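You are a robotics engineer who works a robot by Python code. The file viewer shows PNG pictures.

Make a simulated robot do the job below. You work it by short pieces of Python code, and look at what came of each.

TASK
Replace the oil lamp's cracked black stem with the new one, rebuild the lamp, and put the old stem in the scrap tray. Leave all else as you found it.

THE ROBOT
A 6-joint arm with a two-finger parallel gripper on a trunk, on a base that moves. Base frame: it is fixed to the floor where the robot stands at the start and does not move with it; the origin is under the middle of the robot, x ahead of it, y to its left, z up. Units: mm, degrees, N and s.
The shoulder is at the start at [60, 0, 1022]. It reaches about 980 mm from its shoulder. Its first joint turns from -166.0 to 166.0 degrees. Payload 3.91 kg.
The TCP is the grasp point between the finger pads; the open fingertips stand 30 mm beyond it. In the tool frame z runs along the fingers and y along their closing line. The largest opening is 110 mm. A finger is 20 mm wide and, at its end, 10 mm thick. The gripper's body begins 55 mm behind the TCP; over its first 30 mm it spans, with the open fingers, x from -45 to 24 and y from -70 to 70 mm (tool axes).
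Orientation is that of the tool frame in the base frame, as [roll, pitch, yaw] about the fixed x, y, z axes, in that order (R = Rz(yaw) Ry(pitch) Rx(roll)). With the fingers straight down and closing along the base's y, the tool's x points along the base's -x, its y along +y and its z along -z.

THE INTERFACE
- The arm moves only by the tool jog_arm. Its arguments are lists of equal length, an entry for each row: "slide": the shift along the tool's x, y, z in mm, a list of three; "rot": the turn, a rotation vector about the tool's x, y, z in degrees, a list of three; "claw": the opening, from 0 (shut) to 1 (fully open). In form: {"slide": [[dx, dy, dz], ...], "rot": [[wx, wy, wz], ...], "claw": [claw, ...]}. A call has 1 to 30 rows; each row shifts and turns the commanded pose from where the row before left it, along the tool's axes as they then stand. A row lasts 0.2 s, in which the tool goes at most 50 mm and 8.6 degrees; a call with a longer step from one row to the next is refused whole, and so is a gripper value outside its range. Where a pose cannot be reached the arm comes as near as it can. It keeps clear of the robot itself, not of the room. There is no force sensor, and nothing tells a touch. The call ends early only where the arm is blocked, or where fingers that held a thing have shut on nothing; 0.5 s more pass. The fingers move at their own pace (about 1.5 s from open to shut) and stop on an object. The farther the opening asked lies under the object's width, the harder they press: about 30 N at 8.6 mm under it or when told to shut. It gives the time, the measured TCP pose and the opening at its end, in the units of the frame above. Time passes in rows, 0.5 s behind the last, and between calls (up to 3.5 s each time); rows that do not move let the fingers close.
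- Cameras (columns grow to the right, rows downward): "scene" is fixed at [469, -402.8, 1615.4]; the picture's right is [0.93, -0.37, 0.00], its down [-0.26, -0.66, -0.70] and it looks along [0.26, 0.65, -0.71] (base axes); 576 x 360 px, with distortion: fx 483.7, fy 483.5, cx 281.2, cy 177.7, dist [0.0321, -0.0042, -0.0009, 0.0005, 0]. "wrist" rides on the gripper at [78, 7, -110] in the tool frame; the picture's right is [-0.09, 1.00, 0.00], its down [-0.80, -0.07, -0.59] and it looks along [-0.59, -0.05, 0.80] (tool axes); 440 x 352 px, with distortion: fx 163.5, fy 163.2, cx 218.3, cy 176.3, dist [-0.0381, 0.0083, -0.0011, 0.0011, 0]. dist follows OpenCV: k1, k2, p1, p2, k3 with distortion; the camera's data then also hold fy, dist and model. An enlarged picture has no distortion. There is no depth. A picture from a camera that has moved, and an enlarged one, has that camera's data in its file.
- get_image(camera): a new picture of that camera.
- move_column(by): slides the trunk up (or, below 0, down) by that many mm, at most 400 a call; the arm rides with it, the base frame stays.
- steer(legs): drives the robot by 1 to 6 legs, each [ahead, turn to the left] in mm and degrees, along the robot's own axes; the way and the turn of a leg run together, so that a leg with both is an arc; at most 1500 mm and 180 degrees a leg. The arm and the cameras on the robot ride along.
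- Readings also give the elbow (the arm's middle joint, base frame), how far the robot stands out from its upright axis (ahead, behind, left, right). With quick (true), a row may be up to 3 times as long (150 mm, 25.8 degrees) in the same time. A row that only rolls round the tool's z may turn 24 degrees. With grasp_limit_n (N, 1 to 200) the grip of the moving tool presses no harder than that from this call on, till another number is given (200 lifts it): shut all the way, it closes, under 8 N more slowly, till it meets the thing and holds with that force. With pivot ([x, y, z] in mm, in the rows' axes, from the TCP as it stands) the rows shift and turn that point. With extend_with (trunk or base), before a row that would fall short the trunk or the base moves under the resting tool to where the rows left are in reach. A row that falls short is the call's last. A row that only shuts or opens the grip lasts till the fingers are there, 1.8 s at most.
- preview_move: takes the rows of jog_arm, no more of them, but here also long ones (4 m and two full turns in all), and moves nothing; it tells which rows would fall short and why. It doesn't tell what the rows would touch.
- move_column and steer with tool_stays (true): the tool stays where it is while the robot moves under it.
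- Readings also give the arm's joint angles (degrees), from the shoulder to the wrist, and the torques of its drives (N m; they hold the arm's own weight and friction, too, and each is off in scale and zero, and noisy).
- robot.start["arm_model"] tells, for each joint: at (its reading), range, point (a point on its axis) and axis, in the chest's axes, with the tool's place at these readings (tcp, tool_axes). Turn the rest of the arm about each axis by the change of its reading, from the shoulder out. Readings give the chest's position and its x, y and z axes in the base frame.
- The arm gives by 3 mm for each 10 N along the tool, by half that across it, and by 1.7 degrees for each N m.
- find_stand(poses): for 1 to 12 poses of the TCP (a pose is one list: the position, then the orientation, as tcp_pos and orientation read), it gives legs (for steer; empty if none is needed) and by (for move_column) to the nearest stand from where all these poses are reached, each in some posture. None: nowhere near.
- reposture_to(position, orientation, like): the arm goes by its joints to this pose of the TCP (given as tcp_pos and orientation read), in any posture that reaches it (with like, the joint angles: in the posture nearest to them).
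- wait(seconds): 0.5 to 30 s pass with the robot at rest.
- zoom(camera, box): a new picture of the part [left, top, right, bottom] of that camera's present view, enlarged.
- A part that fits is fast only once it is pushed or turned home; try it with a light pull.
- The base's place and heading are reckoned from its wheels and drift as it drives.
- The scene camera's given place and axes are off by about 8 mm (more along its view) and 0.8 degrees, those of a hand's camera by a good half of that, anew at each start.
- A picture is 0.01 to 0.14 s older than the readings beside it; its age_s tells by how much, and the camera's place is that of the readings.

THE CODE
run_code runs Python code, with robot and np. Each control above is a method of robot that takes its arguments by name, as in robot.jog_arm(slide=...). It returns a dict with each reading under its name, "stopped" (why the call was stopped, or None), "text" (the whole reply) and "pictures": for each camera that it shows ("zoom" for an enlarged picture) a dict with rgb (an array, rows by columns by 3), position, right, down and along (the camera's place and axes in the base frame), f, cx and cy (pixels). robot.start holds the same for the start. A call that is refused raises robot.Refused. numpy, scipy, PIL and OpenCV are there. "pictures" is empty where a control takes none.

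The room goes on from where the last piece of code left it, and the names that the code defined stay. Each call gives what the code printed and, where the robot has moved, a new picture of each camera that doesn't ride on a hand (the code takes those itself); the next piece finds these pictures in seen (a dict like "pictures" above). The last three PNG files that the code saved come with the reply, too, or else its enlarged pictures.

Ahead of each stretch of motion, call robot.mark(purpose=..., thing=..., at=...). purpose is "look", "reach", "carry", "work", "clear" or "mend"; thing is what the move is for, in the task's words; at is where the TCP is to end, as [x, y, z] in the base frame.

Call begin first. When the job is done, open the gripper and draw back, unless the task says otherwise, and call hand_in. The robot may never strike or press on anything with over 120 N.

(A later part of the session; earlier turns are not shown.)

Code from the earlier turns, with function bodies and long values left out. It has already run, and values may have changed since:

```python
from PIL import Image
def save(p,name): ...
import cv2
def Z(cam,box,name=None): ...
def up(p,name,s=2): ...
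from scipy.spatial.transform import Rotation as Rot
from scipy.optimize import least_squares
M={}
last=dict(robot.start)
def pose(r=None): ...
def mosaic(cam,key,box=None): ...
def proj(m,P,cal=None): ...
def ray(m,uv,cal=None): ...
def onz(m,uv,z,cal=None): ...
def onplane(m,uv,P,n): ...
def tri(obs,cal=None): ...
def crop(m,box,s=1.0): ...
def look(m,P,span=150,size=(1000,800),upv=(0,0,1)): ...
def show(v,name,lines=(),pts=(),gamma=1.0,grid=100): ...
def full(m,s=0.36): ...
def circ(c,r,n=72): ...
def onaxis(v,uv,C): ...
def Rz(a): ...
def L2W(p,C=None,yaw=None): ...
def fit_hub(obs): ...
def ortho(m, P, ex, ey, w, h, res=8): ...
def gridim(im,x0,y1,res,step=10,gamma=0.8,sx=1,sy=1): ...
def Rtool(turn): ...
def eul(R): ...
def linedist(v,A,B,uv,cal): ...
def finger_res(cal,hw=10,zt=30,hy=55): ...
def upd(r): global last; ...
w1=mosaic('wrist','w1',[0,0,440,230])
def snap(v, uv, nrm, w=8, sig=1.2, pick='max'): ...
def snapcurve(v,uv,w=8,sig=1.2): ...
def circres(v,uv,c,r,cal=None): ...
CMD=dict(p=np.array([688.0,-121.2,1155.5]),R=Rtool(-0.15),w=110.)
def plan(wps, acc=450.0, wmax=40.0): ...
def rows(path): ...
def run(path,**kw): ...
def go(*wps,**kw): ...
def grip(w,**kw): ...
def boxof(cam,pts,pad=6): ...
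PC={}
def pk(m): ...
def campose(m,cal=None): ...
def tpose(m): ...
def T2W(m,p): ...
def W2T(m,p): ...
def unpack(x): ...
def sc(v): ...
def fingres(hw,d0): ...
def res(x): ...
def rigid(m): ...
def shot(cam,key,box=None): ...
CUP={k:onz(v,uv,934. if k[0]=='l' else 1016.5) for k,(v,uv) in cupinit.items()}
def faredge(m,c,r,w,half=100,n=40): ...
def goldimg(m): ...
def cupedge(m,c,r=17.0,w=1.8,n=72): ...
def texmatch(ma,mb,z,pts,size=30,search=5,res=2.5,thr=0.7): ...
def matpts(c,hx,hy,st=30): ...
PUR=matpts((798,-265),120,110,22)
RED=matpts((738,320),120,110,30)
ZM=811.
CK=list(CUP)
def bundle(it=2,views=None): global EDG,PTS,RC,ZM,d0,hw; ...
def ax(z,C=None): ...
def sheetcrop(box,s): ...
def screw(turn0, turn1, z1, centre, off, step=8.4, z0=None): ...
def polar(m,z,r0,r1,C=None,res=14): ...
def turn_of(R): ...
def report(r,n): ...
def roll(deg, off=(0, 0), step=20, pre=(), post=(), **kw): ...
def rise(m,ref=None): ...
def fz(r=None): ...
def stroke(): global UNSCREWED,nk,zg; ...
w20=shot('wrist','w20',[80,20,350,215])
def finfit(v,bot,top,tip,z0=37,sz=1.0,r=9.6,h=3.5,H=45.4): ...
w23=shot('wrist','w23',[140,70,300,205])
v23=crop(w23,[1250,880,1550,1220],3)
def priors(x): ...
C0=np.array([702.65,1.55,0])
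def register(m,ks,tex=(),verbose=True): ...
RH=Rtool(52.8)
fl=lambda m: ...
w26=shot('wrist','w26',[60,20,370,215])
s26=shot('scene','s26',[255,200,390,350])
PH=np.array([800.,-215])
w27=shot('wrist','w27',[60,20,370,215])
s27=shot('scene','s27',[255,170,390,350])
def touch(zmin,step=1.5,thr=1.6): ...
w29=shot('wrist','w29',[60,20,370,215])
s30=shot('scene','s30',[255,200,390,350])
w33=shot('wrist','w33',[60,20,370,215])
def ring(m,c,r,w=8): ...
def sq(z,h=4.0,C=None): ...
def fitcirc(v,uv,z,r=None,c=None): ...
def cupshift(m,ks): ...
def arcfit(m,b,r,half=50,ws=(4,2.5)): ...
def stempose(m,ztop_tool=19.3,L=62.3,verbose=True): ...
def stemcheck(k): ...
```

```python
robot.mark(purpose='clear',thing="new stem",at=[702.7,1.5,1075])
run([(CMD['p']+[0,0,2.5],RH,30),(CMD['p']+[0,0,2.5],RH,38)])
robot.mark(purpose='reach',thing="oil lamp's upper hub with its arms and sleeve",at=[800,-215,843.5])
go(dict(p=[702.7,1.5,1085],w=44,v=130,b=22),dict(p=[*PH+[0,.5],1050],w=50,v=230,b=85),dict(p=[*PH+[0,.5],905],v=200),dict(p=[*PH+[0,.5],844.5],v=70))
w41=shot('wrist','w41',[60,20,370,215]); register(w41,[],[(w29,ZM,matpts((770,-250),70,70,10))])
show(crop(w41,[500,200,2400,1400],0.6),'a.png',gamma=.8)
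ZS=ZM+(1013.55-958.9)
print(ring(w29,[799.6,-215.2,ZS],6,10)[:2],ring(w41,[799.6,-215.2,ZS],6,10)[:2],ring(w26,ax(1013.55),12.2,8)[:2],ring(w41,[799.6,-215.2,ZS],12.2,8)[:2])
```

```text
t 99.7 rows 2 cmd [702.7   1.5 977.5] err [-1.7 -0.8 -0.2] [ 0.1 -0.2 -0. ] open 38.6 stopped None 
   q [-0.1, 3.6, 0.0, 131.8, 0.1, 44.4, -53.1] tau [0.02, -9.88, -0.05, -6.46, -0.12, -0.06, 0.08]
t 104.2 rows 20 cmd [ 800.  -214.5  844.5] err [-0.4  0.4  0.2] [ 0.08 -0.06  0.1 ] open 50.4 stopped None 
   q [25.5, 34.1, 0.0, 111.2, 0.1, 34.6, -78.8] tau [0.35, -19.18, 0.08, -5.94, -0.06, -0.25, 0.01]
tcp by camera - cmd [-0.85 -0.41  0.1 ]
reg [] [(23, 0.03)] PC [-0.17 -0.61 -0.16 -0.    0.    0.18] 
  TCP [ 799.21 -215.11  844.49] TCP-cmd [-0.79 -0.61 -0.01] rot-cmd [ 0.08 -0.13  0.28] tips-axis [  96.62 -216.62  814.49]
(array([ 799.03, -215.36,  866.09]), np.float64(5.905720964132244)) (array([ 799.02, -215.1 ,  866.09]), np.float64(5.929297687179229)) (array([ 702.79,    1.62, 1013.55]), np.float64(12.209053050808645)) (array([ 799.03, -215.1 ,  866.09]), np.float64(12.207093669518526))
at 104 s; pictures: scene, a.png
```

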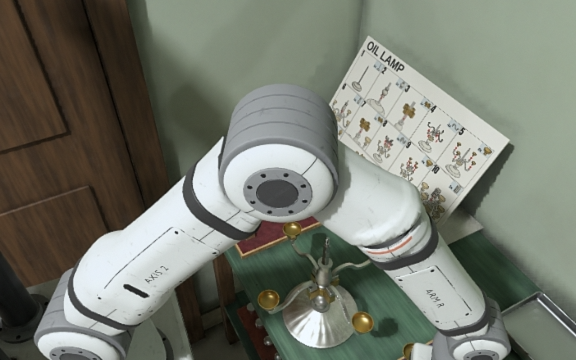

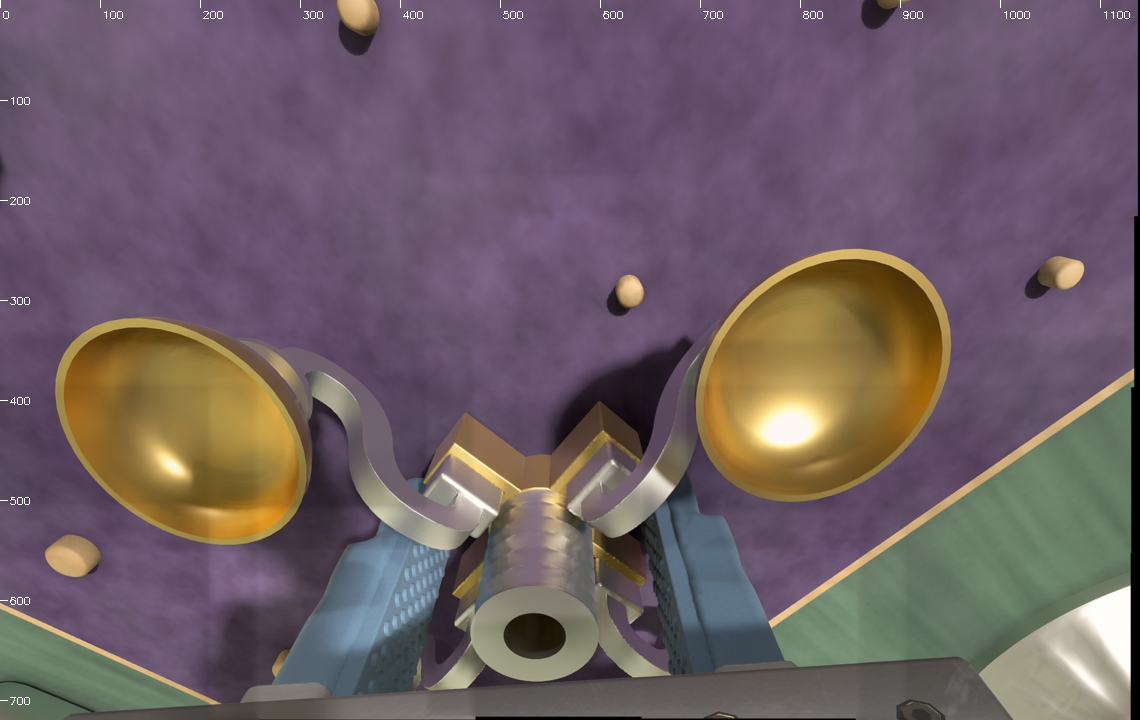

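```python
p=CMD['p']+[-0.2,0,-0.8]
run([(p,RH,45),(p,RH,0)],grasp_limit_n=35)
assert 37<last['opening']<38.8
robot.mark(purpose='carry',thing="oil lamp's upper hub with its arms and sleeve",at=[702.7,1.6,991])
run(plan([dict(p=p+[0,0,12],v=40),dict(p=[p[0],p[1],1072],v=150,b=85),dict(p=[702.6,1.3,1076],v=150,b=9),dict(p=[702.6,1.3,1062],v=40)],acc=300))
w42=shot('wrist','w42',[60,20,370,215]); register(w42,['l0','l1','l2','l3'])
s42=shot('scene','s42',[255,170,390,350]); print(cupshift(s42,['l0','l1','l2','l3']))
a,b=crop(w26,[500,500,2200,1400],0.8)['rgb'],crop(w42,[500,500,2200,1400],0.8)['rgb']
Image.fromarray(np.dstack([a.mean(2),b.mean(2),b.mean(2)]).astype(np.uint8)).save('a.png'); show(look(s42,ax(1010),170),'b.png',gamma=.8)
def hubpose(w,s=None):
    T0,R0=tpose(w26); out={}
    for k in ('u2','u3'):
        c0=fitcirc(w26,cupedge(w26,CUP[k]),CUP[k][2],RC,CUP[k])[0]; c=T2W(w,W2T(w26,c0)); c1=fitcirc(w,cupedge(w,c),c[2],RC,c)[0]; out[k]=(c1-c)[:2]
    c=T2W(w,W2T(w26,ring(w26,ax(1013.55),12.2,8)[0])); out['sleeve']=(ring(w,c,12.2,8)[0]-c)[:2]; print('shift in hand',out)
    T,R=tpose(w); b=T2W(w,W2T(w26,ax(958.9))); print('hub foot-axis',b-C0,'rot vs seated',Rot.from_matrix(R@R0.T).as_rotvec(degrees=True))
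    if s is not None:
        for k in ('u2','u3'):
            c0=fitcirc(s26,cupedge(s26,CUP[k]),CUP[k][2],RC,CUP[k])[0]; c=c0+[0,0,T[2]-T0[2]]; uv=cupedge(s,c,w=2.5)
            if len(uv)>10: print(' scene',k,(fitcirc(s,uv,c[2],RC,c)[0]-c)[:2])
hubpose(w27,s27); hubpose(w42,s42)
```

```text
t 105.1 rows 2 cmd [ 799.8 -214.5  843.7] err [-0.3  0.4  0.6] [-0.  -0.   0.1] open 37.8 stopped None 
   q [25.5, 34.1, 0.0, 111.3, 0.0, 34.5, -78.7] tau [0.12, -18.9, -0.05, -5.59, -0.09, -0.07, 0.06]
t 109.9 rows 21 cmd [ 702.6    1.3 1062. ] err [-2.2 -0.4  0.3] [-0.  -0.   0.1] open 38.0 stopped None 
   q [-0.3, -3.7, 0.0, 124.4, 0.0, 59.3, -52.9] tau [0.28, -10.88, 0.3, -10.01, -0.1, -0.06, 0.0]
tcp by camera - cmd [-2.32  0.77  1.25]
reg [('l2', 68, 0.12), ('l3', 37, 0.05)] [] PC [ 0.84  0.62 -0.53 -0.05 -0.12 -0.06] 
  TCP [ 701.18    2.1  1062.25] TCP-cmd [-1.42  0.8   0.25] rot-cmd [-0.05 -0.19  0.09] tips-axis [  -1.37    0.53 1032.25]
{'l0': array([0.15, 0.11]), 'l2': array([ 0.14, -0.25]), 'l3': array([0.08, 0.08])}
shift in hand {'u2': array([0., 0.]), 'u3': array([0.04, 0.03]), 'sleeve': array([0.02, 0.01])}
hub foot-axis [   0.17   -0.13 1039.73] rot vs seated [ 0.16 -0.1  -0.03]
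 scene u3 [-0.08 -0.03]
shift in hand {'u2': array([0., 0.]), 'u3': array([-0.49,  0.07]), 'sleeve': array([-0.34, -0.45])}
hub foot-axis [  -1.33    0.58 1029.98] rot vs seated [ 0.06 -0.28  0.07]
 scene u3 [-1.48  0.02]
at 110 s; pictures: scene, a.png, b.png
```

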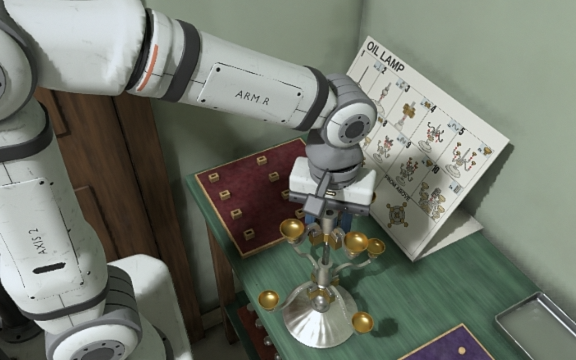

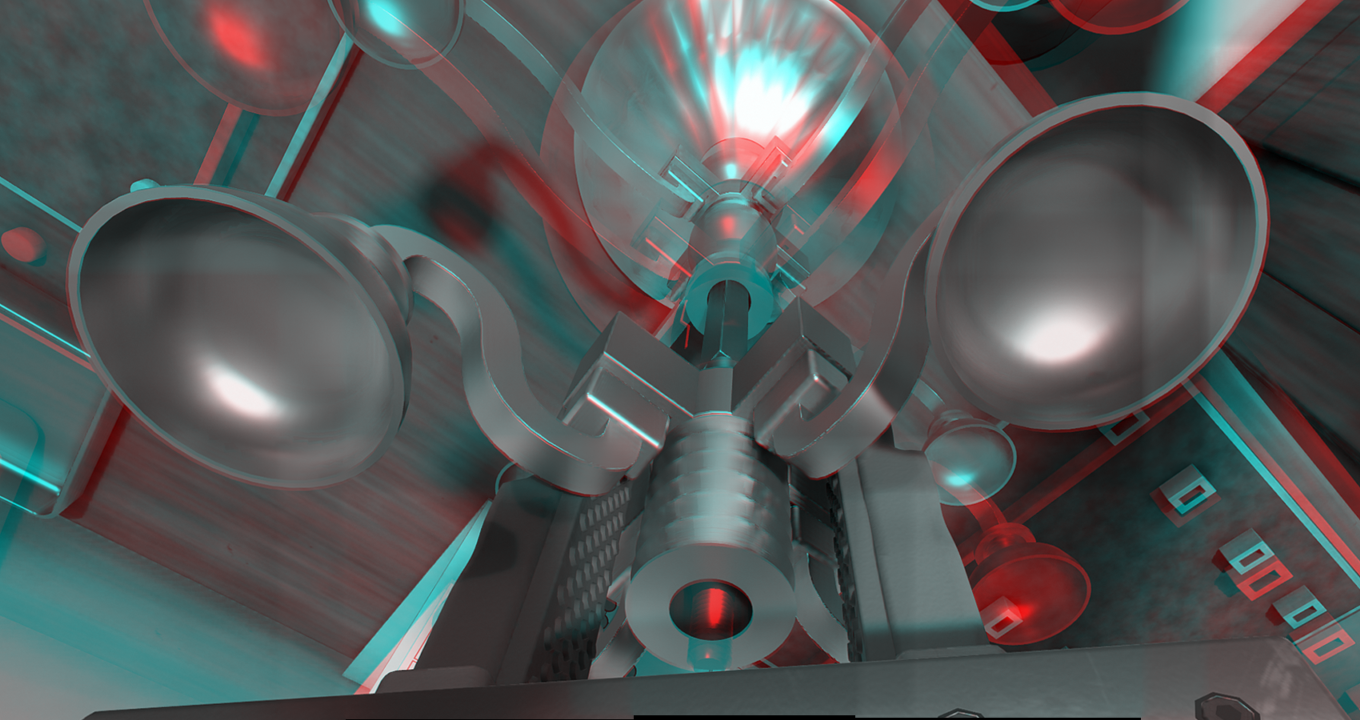

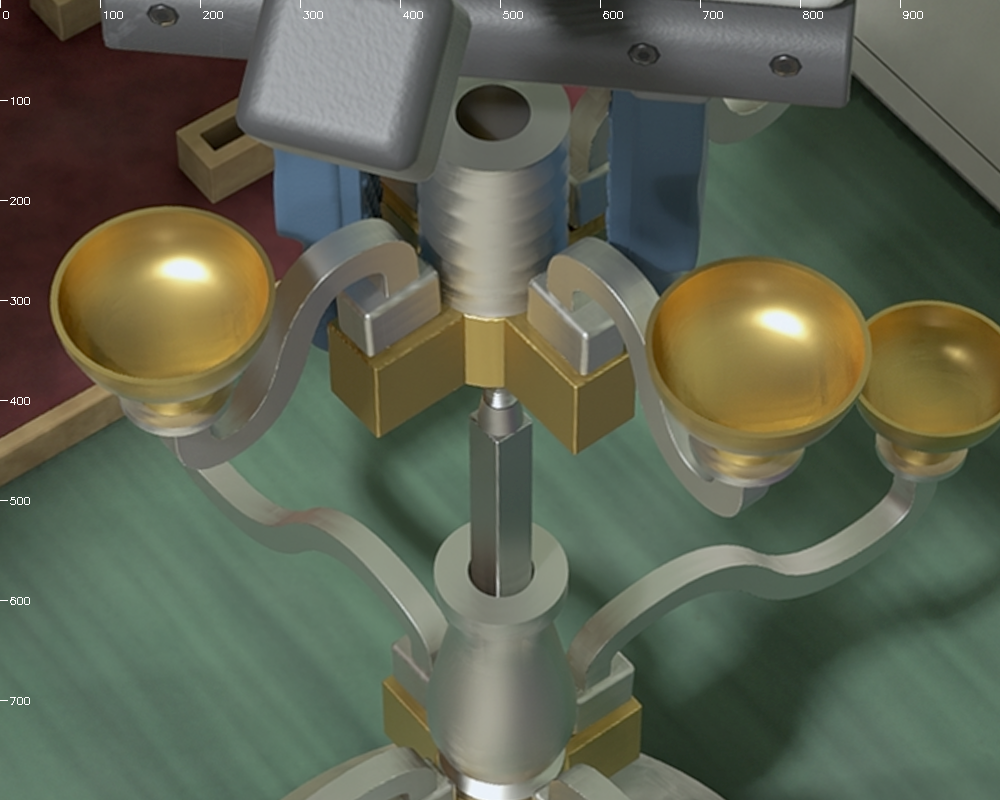

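```python
p=CMD['p']+[1.0,-0.3,0]
go(dict(p=p-[0,0,3.5],v=12),dict(p=[p[0],p[1],1042],v=20),dict(p=[p[0]-0.3,p[1]+0.1,1033.5],v=12)); print('pull',fz())
w43=shot('wrist','w43',[60,20,370,215]); register(w43,['l0','l1','l2','l3'])
s43=shot('scene','s43',[270,190,376,300]); hubpose(w43,s43); show(look(s43,ax(1010),170),'b.png',gamma=.8)
```

```text
t 112.1 rows 10 cmd [ 703.3    1.1 1033.5] err [-2.9 -0.2 -0.2] [0.06 0.08 0.1 ] open 38.0 stopped None 
   q [-0.2, -1.5, 0.0, 127.0, 0.0, 54.5, -53.0] tau [0.23, -10.8, 0.09, -9.84, -0.1, -0.04, 0.0]
pull 6.321560196560199
tcp by camera - cmd [-1.71  0.63  0.24]
reg [('l2', 68, 0.11), ('l3', 38, 0.07)] [] PC [ 1.38  0.18  0.57 -0.12 -0.06 -0.05] 
  TCP [ 702.38    1.49 1034.09] TCP-cmd [-0.92  0.39  0.59] rot-cmd [-0.08 -0.06  0.06] tips-axis [  -0.24   -0.1  1004.09]
shift in hand {'u2': array([-0.09, -0.61]), 'u3': array([-0.54,  0.06]), 'sleeve': array([-0.35, -0.44])}
hub foot-axis [  -0.2    -0.05 1001.82] rot vs seated [ 0.03 -0.15  0.05]
 scene u3 [-0.45 -0.51]
at 112 s; pictures: scene, b.png
```

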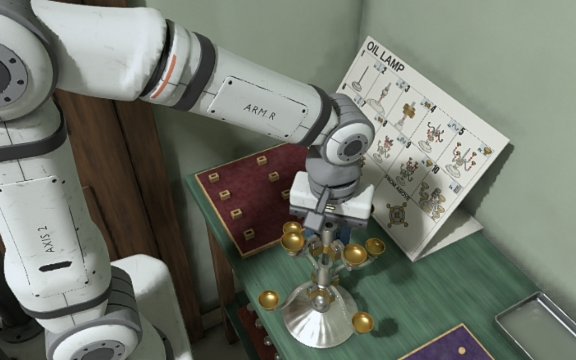

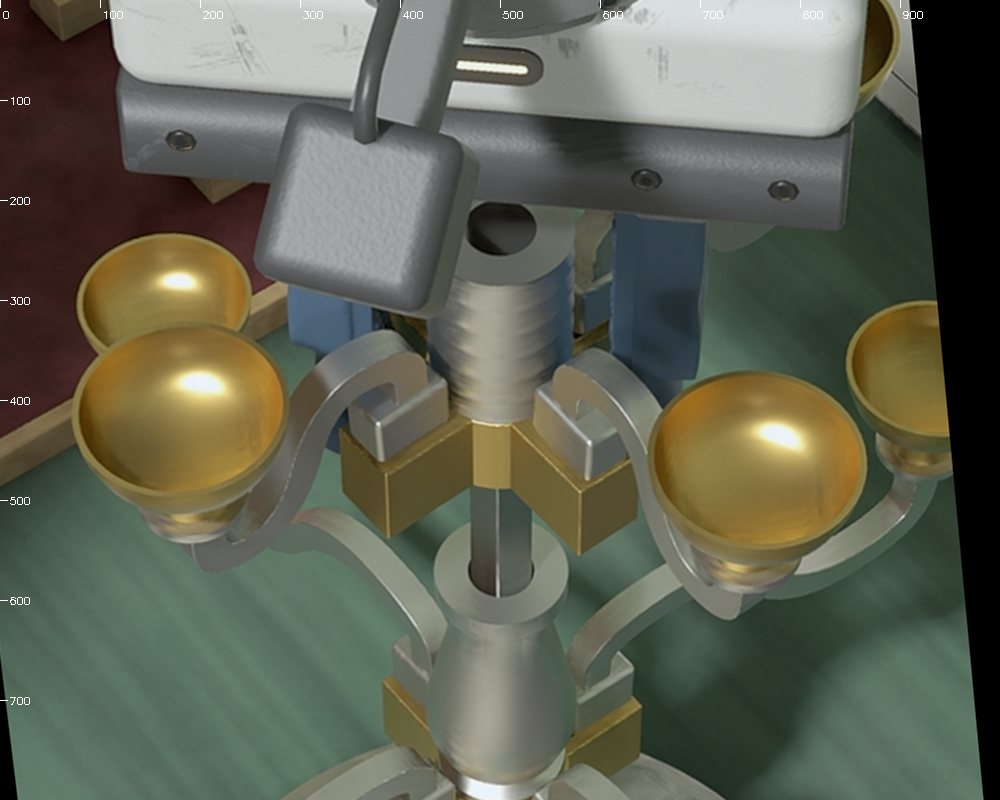

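```python
go(dict(p=[703.4,1.2,1013],v=18)); print('pull',fz())
w44=shot('wrist','w44',[180,110,253,200])
a=crop(w43,[1290,1170,1490,1340])['rgb'].astype(np.float32).mean(2); b=crop(w44,[1290,1170,1490,1340])['rgb'].astype(np.float32).mean(2)
c=cv2.matchTemplate(b,a[40:150,30:170],cv2.TM_CCOEFF_NORMED); j,i=np.unravel_index(c.argmax(),c.shape); print('sleeve shift px',i-30,j-40,c.max())
if abs(j-40)<8 and c.max()>0.7 and fz()>-3:
    go(dict(p=[703.3,1.4,996],v=25),dict(p=[703.3,1.4,987],v=12)); print('pull',fz())
w45=shot('wrist','w45',[60,20,370,215]); register(w45,['l0','l1','l2','l3'])
s45=shot('scene','s45',[255,200,390,350]); hubpose(w45,s45); print(cupshift(s45,CK))
Image.fromarray(np.hstack([show(look(m,ax(975),90,(700,800)),None,gamma=.7) for m in (s26,s45)])).save('b.png'); show(crop(w45,[500,200,2400,1400],0.6),'a.png',gamma=.8)
```

```text
t 113.6 rows 6 cmd [ 703.4    1.2 1013. ] err [-1.9 -0.4  0.4] [ 0.08 -0.06  0.1 ] open 38.0 stopped None 
   q [-0.1, 0.1, 0.0, 128.9, 0.0, 50.8, -53.1] tau [0.93, -10.89, 0.16, -8.56, -0.38, 0.38, 0.03]
pull 5.712914619164621
tcp by camera - cmd [-1.91 -0.71  0.57]
sleeve shift px -3 -17 0.36541238
tcp by camera - cmd [-1.91 -0.71  0.57]
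reg [('l2', 30, 0.05), ('l3', 37, 0.06)] [] PC [ 0.84  0.54  0.22 -0.02 -0.02 -0.01] 
  TCP [ 702.33    1.19 1013.71] TCP-cmd [-1.07 -0.01  0.71] rot-cmd [ 0.07 -0.11  0.08] tips-axis [ -0.27  -0.33 983.71]
shift in hand {'u2': array([-0.05, -0.51]), 'u3': array([-0.54,  0.08]), 'sleeve': array([-0.35, -0.45])}
hub foot-axis [ -0.23  -0.27 981.44] rot vs seated [ 0.18 -0.2   0.06]
 scene u2 [-0.74 -0.85]
 scene u3 [-0.6  -0.82]
{'l2': array([ 0.15, -0.25]), 'l3': array([0.08, 0.06]), 'l0': array([0.14, 0.16])}
at 114 s; pictures: scene, b.png, a.png
```

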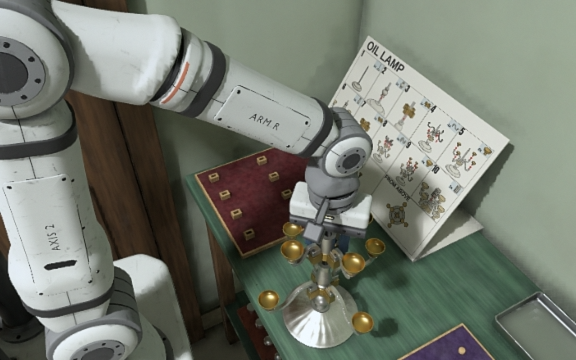

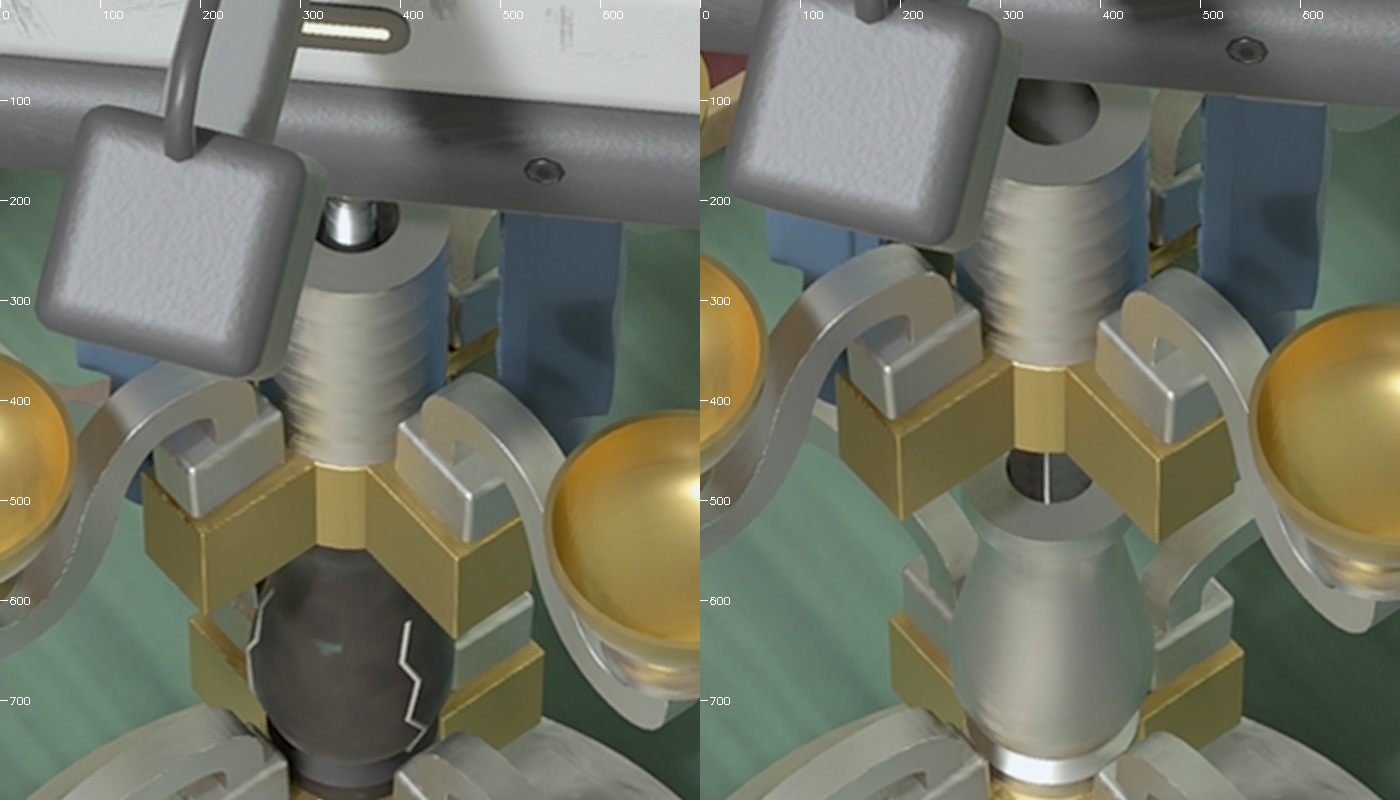

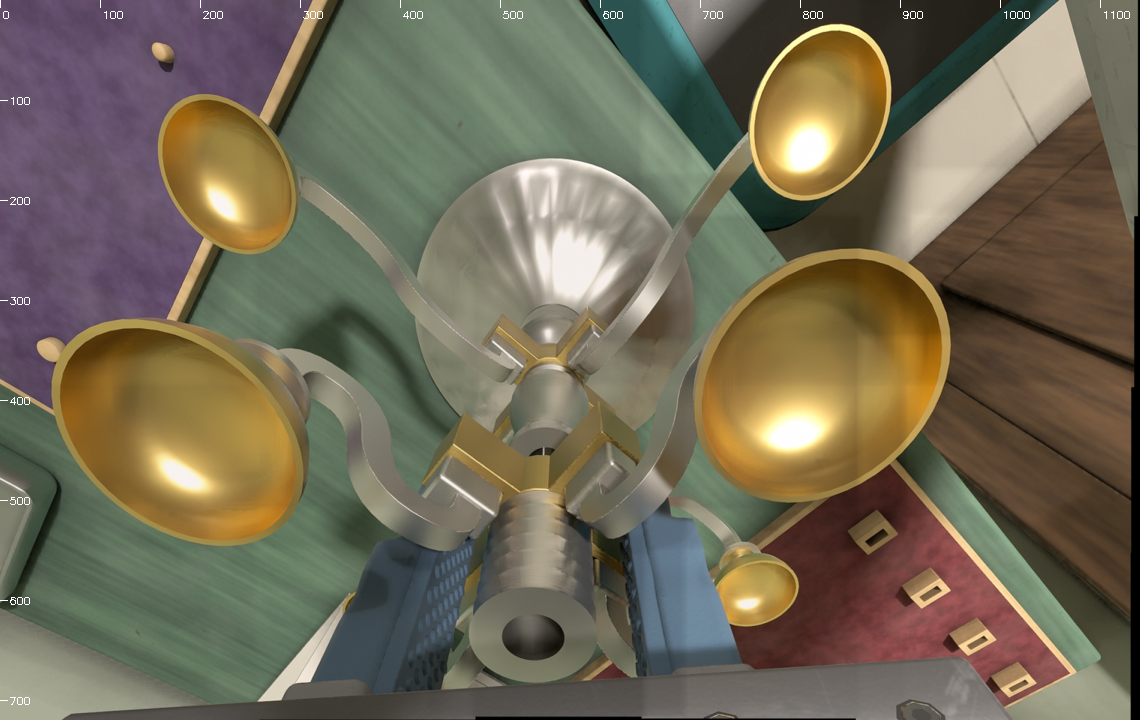

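```python
go(dict(p=[703.5,1.5,996],v=25),dict(p=[703.5,1.5,987],v=12)); print('pull',fz())
w46=shot('wrist','w46',[60,20,370,215]); register(w46,['l0','l1','l2','l3'])
s46=shot('scene','s46',[255,200,390,350]); hubpose(w46,s46); print(cupshift(s46,CK))
Image.fromarray(np.hstack([show(look(m,ax(975),90,(700,800)),None,gamma=.7) for m in (s26,s46)])).save('b.png')
```

```text
t 115.4 rows 8 cmd [703.5   1.5 987. ] err [-1.3  0.4  4. ] [0.06 0.08 0.1 ] open 38.0 stopped None 
   q [-0.2, 2.4, 0.0, 130.4, 0.0, 47.2, -53.0] tau [0.37, -7.34, 0.15, -6.92, -0.14, -0.87, 0.04]
pull -4.5019963144963135
tcp by camera - cmd [-0.57  0.84  5.41]
reg [('l2', 27, 0.07), ('l3', 37, 0.07)] [] PC [ 0.41 -0.3   0.5  -0.05 -0.   -0.04] 
  TCP [702.97   1.82 992.2 ] TCP-cmd [-0.53  0.32  5.2 ] rot-cmd [0.01 0.05 0.06] tips-axis [  0.29   0.28 962.2 ]
shift in hand {'u2': array([-0.19, -0.26]), 'u3': array([-0.58,  0.08]), 'sleeve': array([-0.35, -0.44])}
hub foot-axis [  0.33   0.33 959.93] rot vs seated [ 0.12 -0.04  0.04]
 scene u2 [-0.16 -0.54]
 scene u3 [-0.13 -0.46]
{'l2': array([ 0.2 , -0.25]), 'l3': array([0.13, 0.03]), 'l0': array([0.15, 0.12]), 'u2': array([ 0.33, -0.15]), 'u3': array([ 0.74, -0.07])}
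at 115 s; pictures: scene, b.png
```

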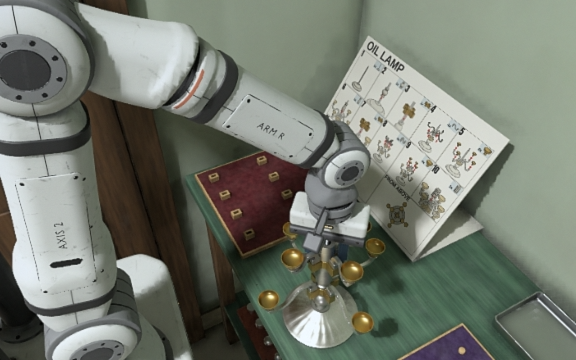

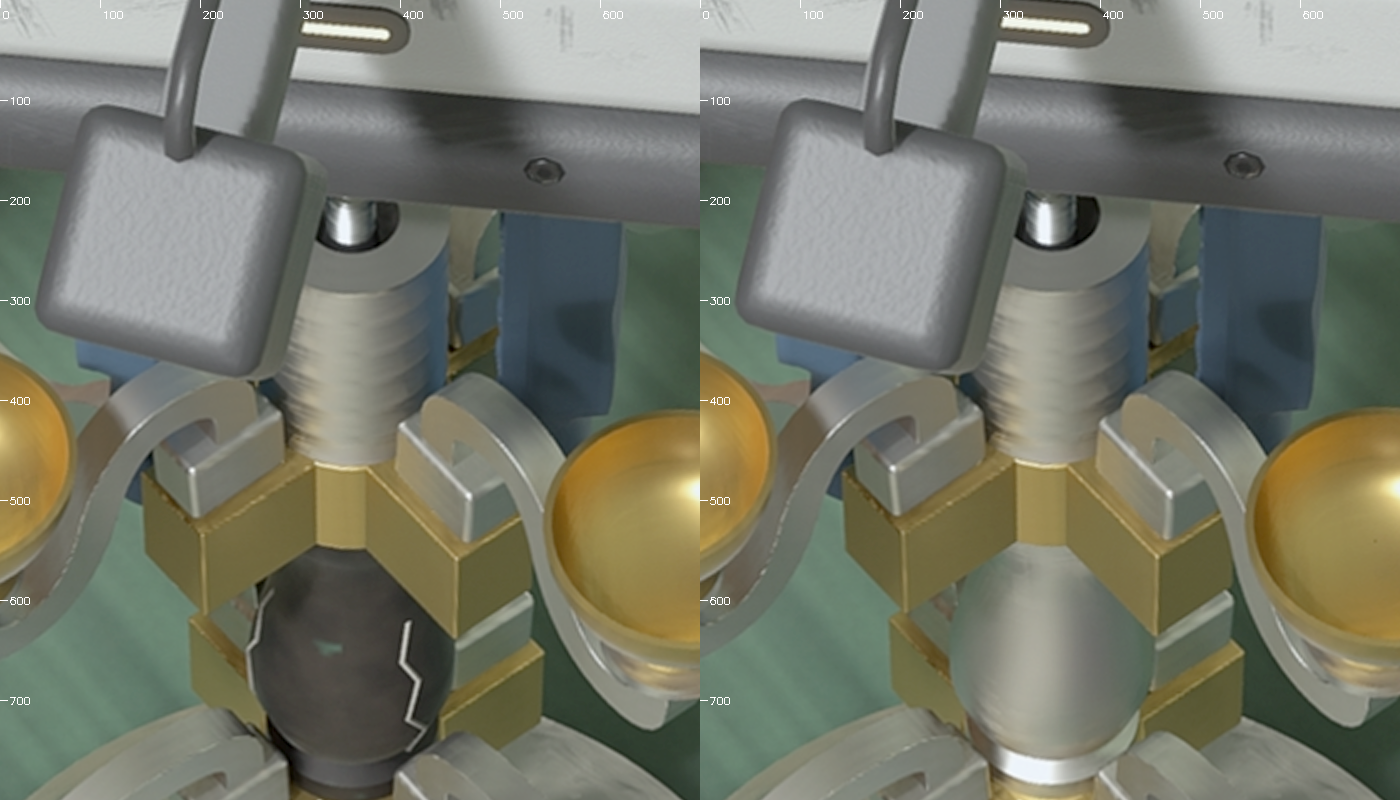

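```python
b23,e=arcfit(w23,[818.7,-350.5,ZM],9.7,60,(8,4,2.5)); print(b23,e)
f33=crop(w33,[500,200,2400,1400],0.6); print(tri([(v23,(435,930)),(f33,(749,293))]))
robot.mark(purpose='clear',thing="oil lamp's upper hub with its arms and sleeve",at=[703,1.5,1075])
run([(CMD['p']+[-.3,0,3],RH,44),(CMD['p']+[-.3,0,3],RH,50)])
robot.mark(purpose='reach',thing="oil lamp's finial",at=[819,-350.5,848])
PF2=np.array([819.0,-349.3])
go(dict(p=[703.2,1.5,1085],v=110,b=22),dict(p=[*PF2,1040],w=40,v=235,b=110),dict(p=[*PF2,895],v=200),dict(p=[*PF2,848.5],v=70))
w47=shot('wrist','w47',[110,20,340,205]); register(w47,[],[(w20,ZM,matpts((790,-340),70,60,10))])
b,e=arcfit(w47,b23,9.7,60,(8,4,2.5)); print(b,e,W2T(w47,b))
v47=crop(w47,[1250,880,1550,1220],3); show(v47,'a.png',[circ(b,9.7)],[b+[0,0,44]],gamma=.8,grid=50)
```

```text
[ 819.46 -349.8   811.44] 0.087
(array([ 818.  , -351.35,  856.17]), array([0.26, 0.26]))
t 116.1 rows 2 cmd [703.2   1.5 990. ] err [-0.3  0.  -1.8] [0.06 0.08 0.1 ] open 49.6 stopped None 
   q [-0.3, 2.7, 0.0, 130.4, 0.0, 46.9, -52.9] tau [0.11, -9.97, -0.1, -6.9, -0.1, -0.26, 0.02]
t 121.0 rows 22 cmd [ 819.  -349.3  848.5] err [-2.4  0.1  0.4] [ 0.08 -0.06  0.1 ] open 39.6 stopped None 
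   q [36.8, 42.4, 0.0, 93.5, 0.2, 44.1, -90.1] tau [0.14, -22.42, 0.03, -6.75, -0.06, -0.25, 0.06]
tcp by camera - cmd [-2.28 -0.42 -0.67]
reg [] [(31, 0.05)] PC [-0.05 -0.2  -0.28 -0.03 -0.   -0.12] 
  TCP [ 816.61 -349.66  848.09] TCP-cmd [-2.39 -0.36 -0.41] rot-cmd [ 0.07 -0.15 -0.06] tips-axis [ 114.04 -351.18  818.09]
[ 819.56 -349.96  811.44] 0.086 [-1.46 -2.48 36.66]
at 121 s; pictures: scene, a.png
```

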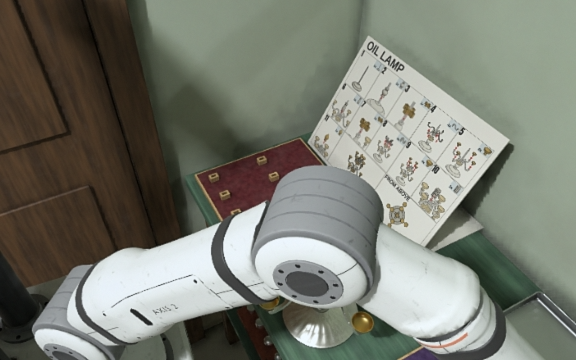

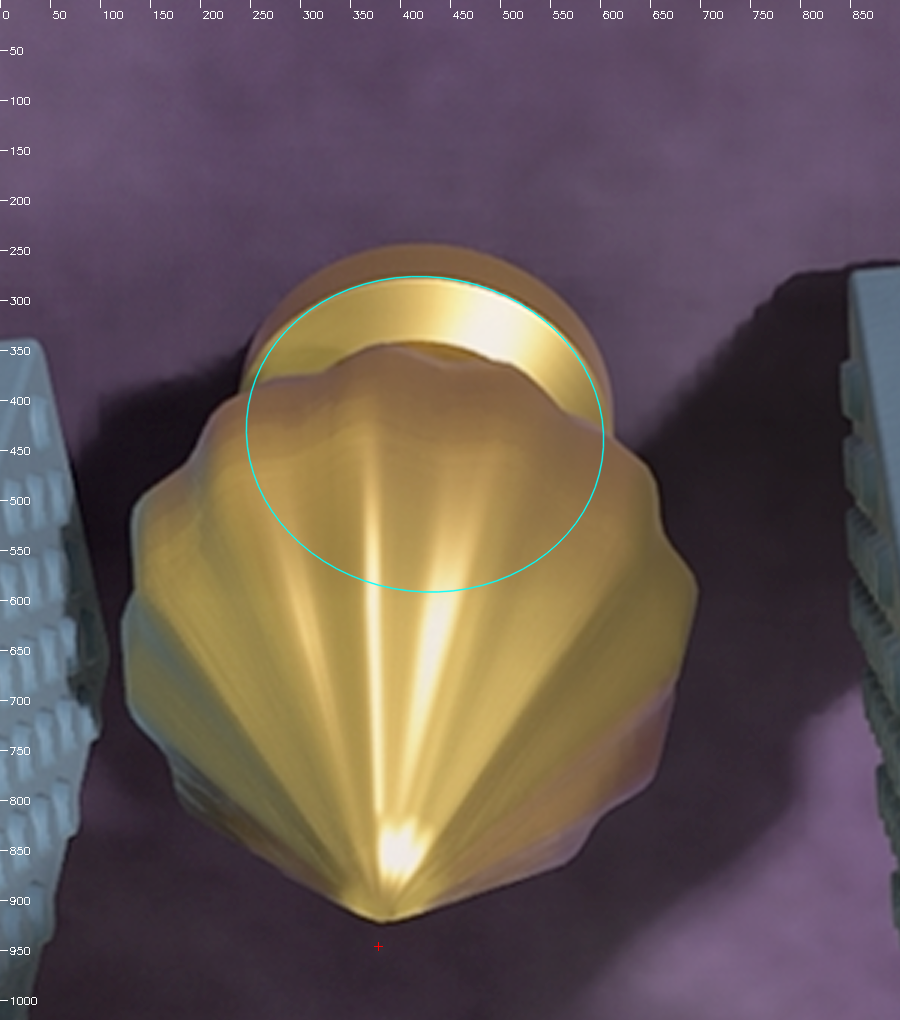

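```python
def arcpts(m,b,r,half=55,w=3):
    o,_=campose(m); t=np.arctan2(o[1]-b[1],o[0]-b[0])+np.radians(np.linspace(-half,half,41))
    return snapcurve(m,proj(m,b+r*np.stack([np.cos(t),np.sin(t),0*t],1)),w,0.9)[0]
for m in (w23,w47):
    b,e=arcfit(m,[818.3,-351.1,ZM],10,70,(4,2.5)); t,e2=arcfit(m,[818.3,-351.1,ZM+4],10,60,(4,2.5)); print(b,e,t,e2,fitcirc(m,arcpts(m,b,10,80),ZM,None,b)[:2],W2T(m,b))
print(onz(v47,(385,920),ZM+44),onz(v23,(435,930),ZM+44))
show(v47,'a.png',[circ(b,10),circ(t,10)],[b+[0,0,44]],gamma=.8,grid=50)
```

```text
[ 818.35 -350.88  811.44] 0.007 [ 818.34 -350.9   815.44] 0.005 (array([ 818.41, -350.83,  811.44]), np.float64(10.066097353401597)) [ 0.55 -0.13 35.19]
[ 818.39 -351.01  811.44] 0.001 [ 818.4  -351.02  815.44] 0.011 (array([ 818.43, -350.98,  811.44]), np.float64(10.044269144146881)) [ 0.09 -2.19 36.65]
[ 818.35 -350.79  855.44] [ 818.41 -350.67  855.44]
at 121 s; pictures: a.png
```

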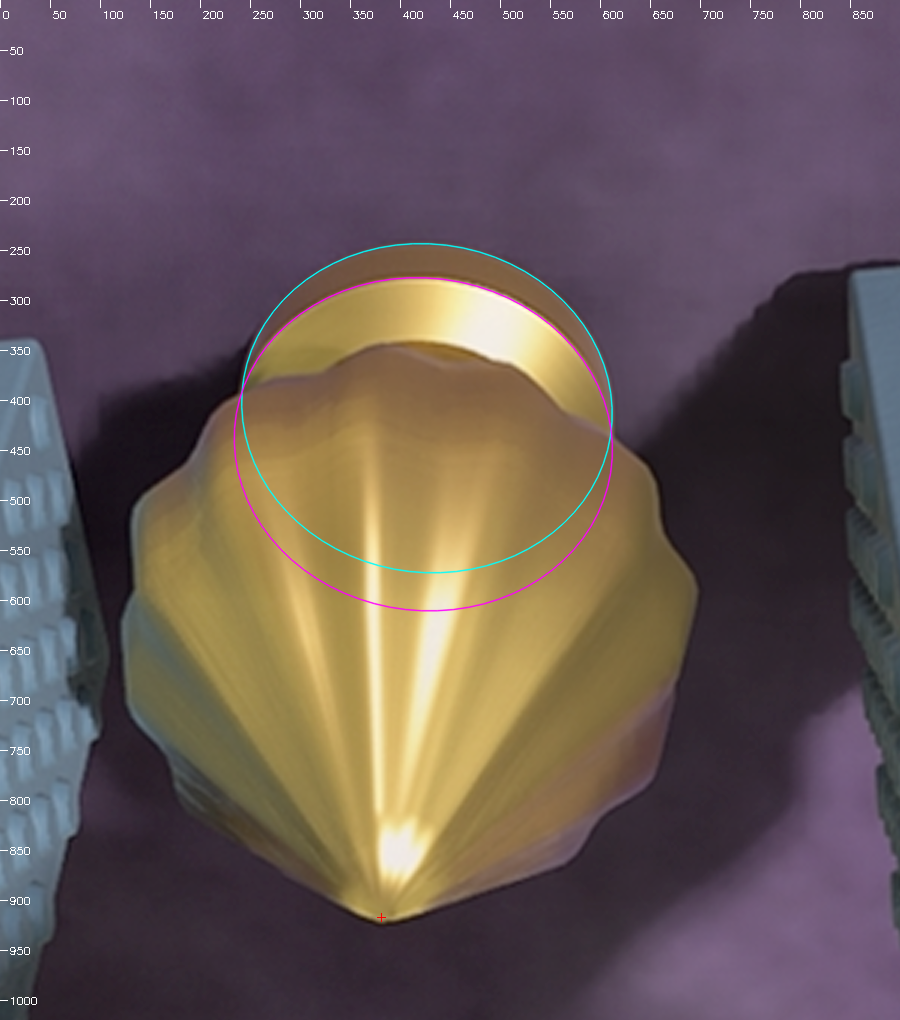

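```python
p=CMD['p']+[1.7,-1.3,0]
run([(p,RH,35),(p,RH,0)],grasp_limit_n=30)
assert 25.5<last['opening']<28
w48=shot('wrist','w48',[183,120,256,190])
RS=Rtool(164.6)
robot.mark(purpose='carry',thing="oil lamp's finial",at=[702.7,1.6,1055])
go(dict(p=p+[0,0,45],v=110),dict(p=[p[0],p[1],1072],R=Rtool(95),v=230,b=120),dict(p=[703.2,1.2,1082],R=RS,v=220,b=10),dict(p=[703.2,1.2,1065],v=45))
w49=shot('wrist','w49',[60,0,370,215]); register(w49,CK)
def finpose(w,z=36.6):
    t,e2=arcfit(w,T2W(w,[0,0,z-4]),10,55,(6,2.5)); b,e=arcfit(w,t-[0,0,4],10,60,(3,2)); print('finial foot-axis',b-C0,e,'tool',W2T(w,b),'ring',t-C0,e2,W2T(w,t)); return t-[0,0,4]
out=[]
for w in (w48,w49):
    b=finpose(w); out.append(show(crop(w,[1280,840,1520,1220],2.6),None,[circ(b,10),circ(b+[0,0,4],10)]+([circ(ax(1013.55),12.2)] if w is w49 else []),[b+[0,0,44]],gamma=.8,grid=50))
Image.fromarray(np.hstack(out)).save('a.png'); show(crop(w49,[500,50,2400,1400],0.6),'b.png',[circ(c,RC) for c in CUP.values()],gamma=.8)
```

```text
t 121.7 rows 2 cmd [ 820.7 -350.6  848.5] err [-2.6  1.  -2.4] [0.14 0.02 0.1 ] open 25.9 stopped None 
   q [36.7, 42.7, 0.0, 93.0, 0.2, 44.3, -90.0] tau [0.04, -22.74, 0.05, -6.72, -0.03, -0.15, 0.04]
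tcp by camera - cmd [-2.2   0.69 -1.82]
t 126.1 rows 20 cmd [ 703.2    1.2 1065. ] err [-1.3  0.4 -0.2] [0.05 0.19 0.  ] open 25.9 stopped None 
   q [-0.3, -3.6, 0.0, 123.9, 0.0, 59.9, -164.6] tau [-0.2, -8.88, -0.05, -7.96, -0.15, -0.22, 0.08]
tcp by camera - cmd [-0.94 -0.69  1.8 ]
reg [('l3', 37, 0.41), ('l0', 72, 0.13), ('u2', 11, 0.65), ('u3', 38, 0.67), ('u0', 64, 0.13)] [] PC [-0.71 -0.36  0.23  0.37 -0.22 -0.25] 
  TCP [ 701.37    0.69 1066.04] TCP-cmd [-1.83 -0.51  1.04] rot-cmd [ 0.38 -0.06 -0.2 ] tips-axis [  -1.25   -0.66 1036.04]
finial foot-axis [ 115.64 -351.58  809.79] 0.008 tool [ 0.31 -0.2  36.6 ] ring [ 115.64 -351.55  813.79] 0.004 [ 0.27 -0.18 32.6 ]
finial foot-axis [  -0.86   -0.53 1029.44] 0.031 tool [ 0.35 -0.18 36.6 ] ring [  -0.92   -0.55 1033.44] 0.007 [ 0.29 -0.18 32.6 ]
at 126 s; pictures: scene, a.png, b.png
```

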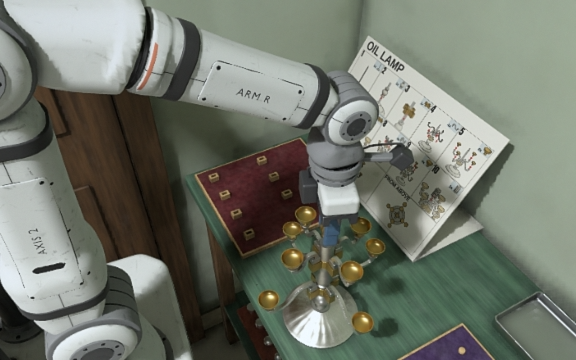

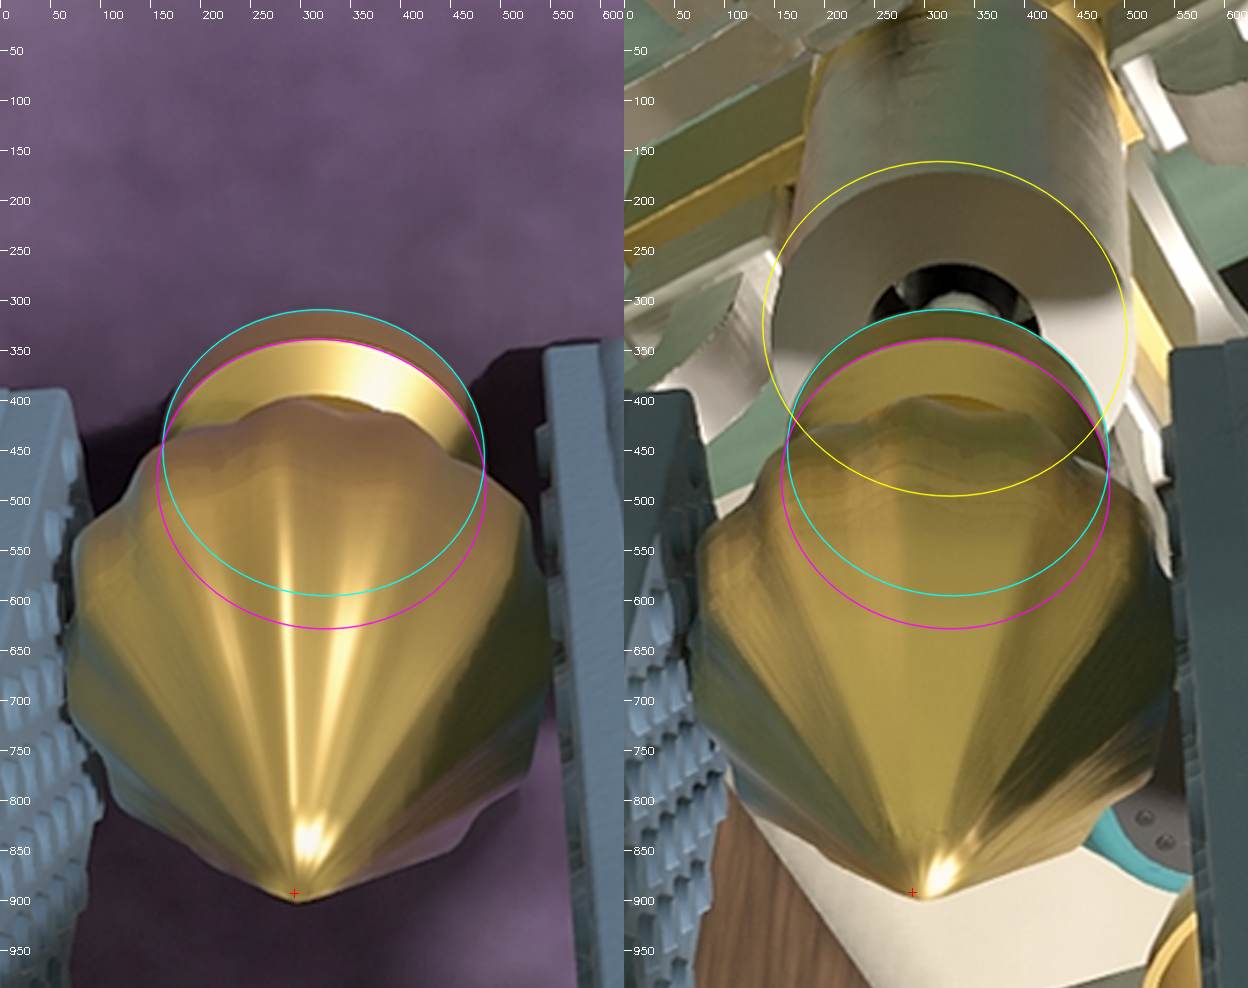

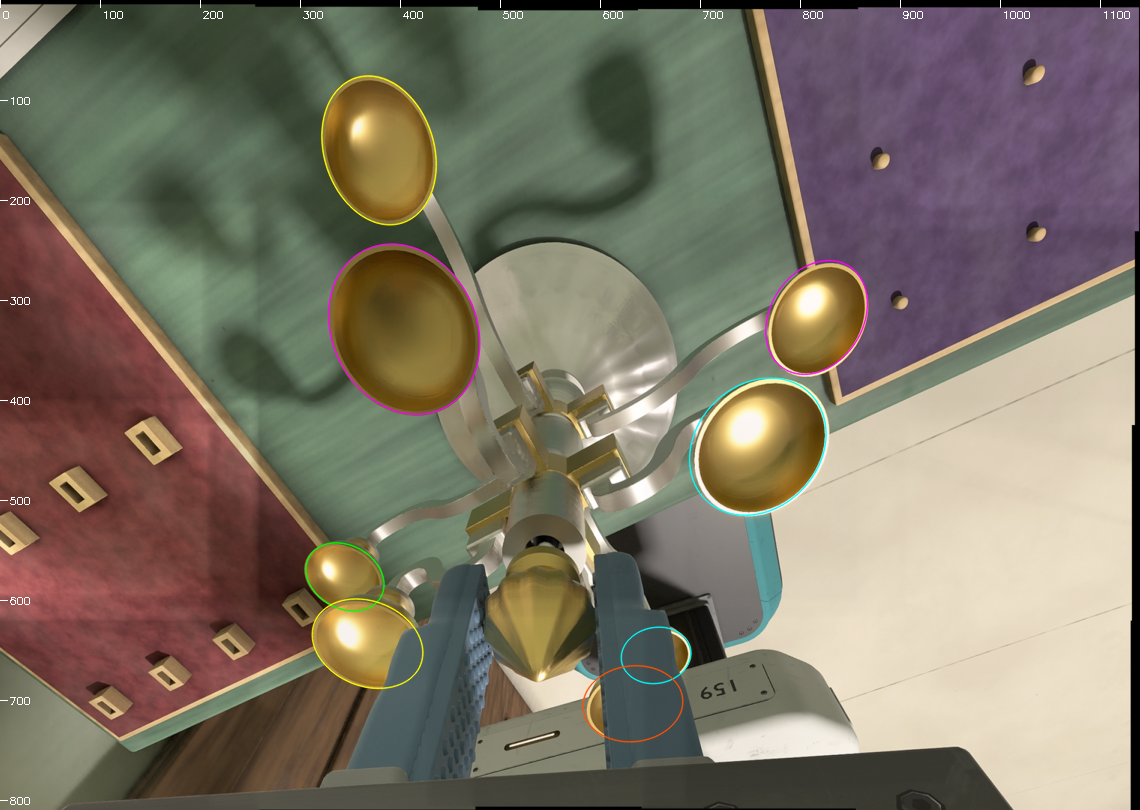

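```python
def register2(m,ks,tex=(),sleeve=True):
    k_=pk(m); PC.setdefault(k_,np.zeros(6)); TT=[]
    for ref,z,pts in tex:
        t=texmatch(ref,m,z,pts)
        if len(t): TT.append((onz(ref,t[:,0],z),t[:,1],z))
    for w in (8,4,2.5):
        E=[(k,CUP[k],RC,faredge(m,CUP[k],RC,w)[0]) for k in ks]
        if sleeve: E.append(('sl',ax(1013.55),5.93,arcpts(m,ax(1013.55),5.93,75,w*0.7))); E.append(('so',ax(1013.55),12.2,arcpts(m,ax(1013.55),12.2,100,w*.7)))
        def f(x):
            PC[k_]=x; return np.concatenate([x/[.9,.9,.7,.12,.12,.4]]+[circres(m,uv,c,r)/0.25 for k,c,r,uv in E]+[(onz(m,uv,z)-P)[:,:2].ravel()/0.5 for P,uv,z in TT])
        s=least_squares(f,PC[k_],loss='cauchy'); PC[k_]=s.x
    T,R=tpose(m)
    print('reg',[(k,np.median(np.abs(circres(m,uv,c,r))).round(2).item()) for k,c,r,uv in E],[(len(P),np.median(np.abs(onz(m,uv,z)-P)[:,:2]).round(2).item()) for P,uv,z in TT],'PC',s.x,'\n  TCP',T,'TCP-cmd',T-m['cmd']['p'],'rot-cmd',Rot.from_matrix(R@m['cmd']['R'].T).as_rotvec(degrees=True))
PC['49']=np.zeros(6)
register2(w49,['l0','l1','l3','u0','u3'],[(w1,ZM,PUR),(w1,ZM,RED)])
for z in (35.2,36.6):
    b=finpose(w49,z); print(' r',fitcirc(w48,arcpts(w48,T2W(w48,W2T(w49,b)),10,85),T2W(w48,W2T(w49,b))[2],None,T2W(w48,W2T(w49,b)))[1])
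b=finpose(w49,35.3)
show(crop(w49,[1280,840,1520,1220],2.6),'a.png',[circ(b,10),circ(b+[0,0,4],10),circ(ax(1013.55),12.2),circ(ax(1011.5),3)],[b+[0,0,44]],gamma=.8,grid=50)
s49=shot('scene','s49',[280,200,376,290]); show(look(s49,ax(1030),50),'b.png',[circ(b,10),circ(b+[0,0,4],10),circ(ax(1013.55),12.2)],gamma=.8)
```

```text
reg [('l0', 0.14), ('l1', 0.21), ('l3', 0.18), ('u0', 0.13), ('u3', 0.16), ('sl', 0.08), ('so', 0.05)] [(10, 1.47), (15, 0.18)] PC [ 0.32  0.6   0.22 -0.26  0.05  0.02] 
  TCP [ 702.4     1.65 1066.02] TCP-cmd [-0.8   0.45  1.02] rot-cmd [-0.25  0.2   0.06]
finial foot-axis [   0.59   -0.2  1030.82] 0.006 tool [ 0.97 -0.11 35.2 ] ring [   0.57   -0.19 1034.82] 0.007 [ 0.94 -0.09 31.2 ]
 r 10.000305031603727
finial foot-axis [   0.02    0.06 1029.42] 0.004 tool [ 0.35 -0.22 36.6 ] ring [  -0.03    0.09 1033.42] 0.004 [ 0.29 -0.21 32.6 ]
 r 10.102993287232856
finial foot-axis [   0.55   -0.19 1030.72] 0.004 tool [ 0.93 -0.12 35.3 ] ring [   0.52   -0.17 1034.72] 0.005 [ 0.89 -0.1  31.3 ]
at 126 s; pictures: a.png, b.png
```

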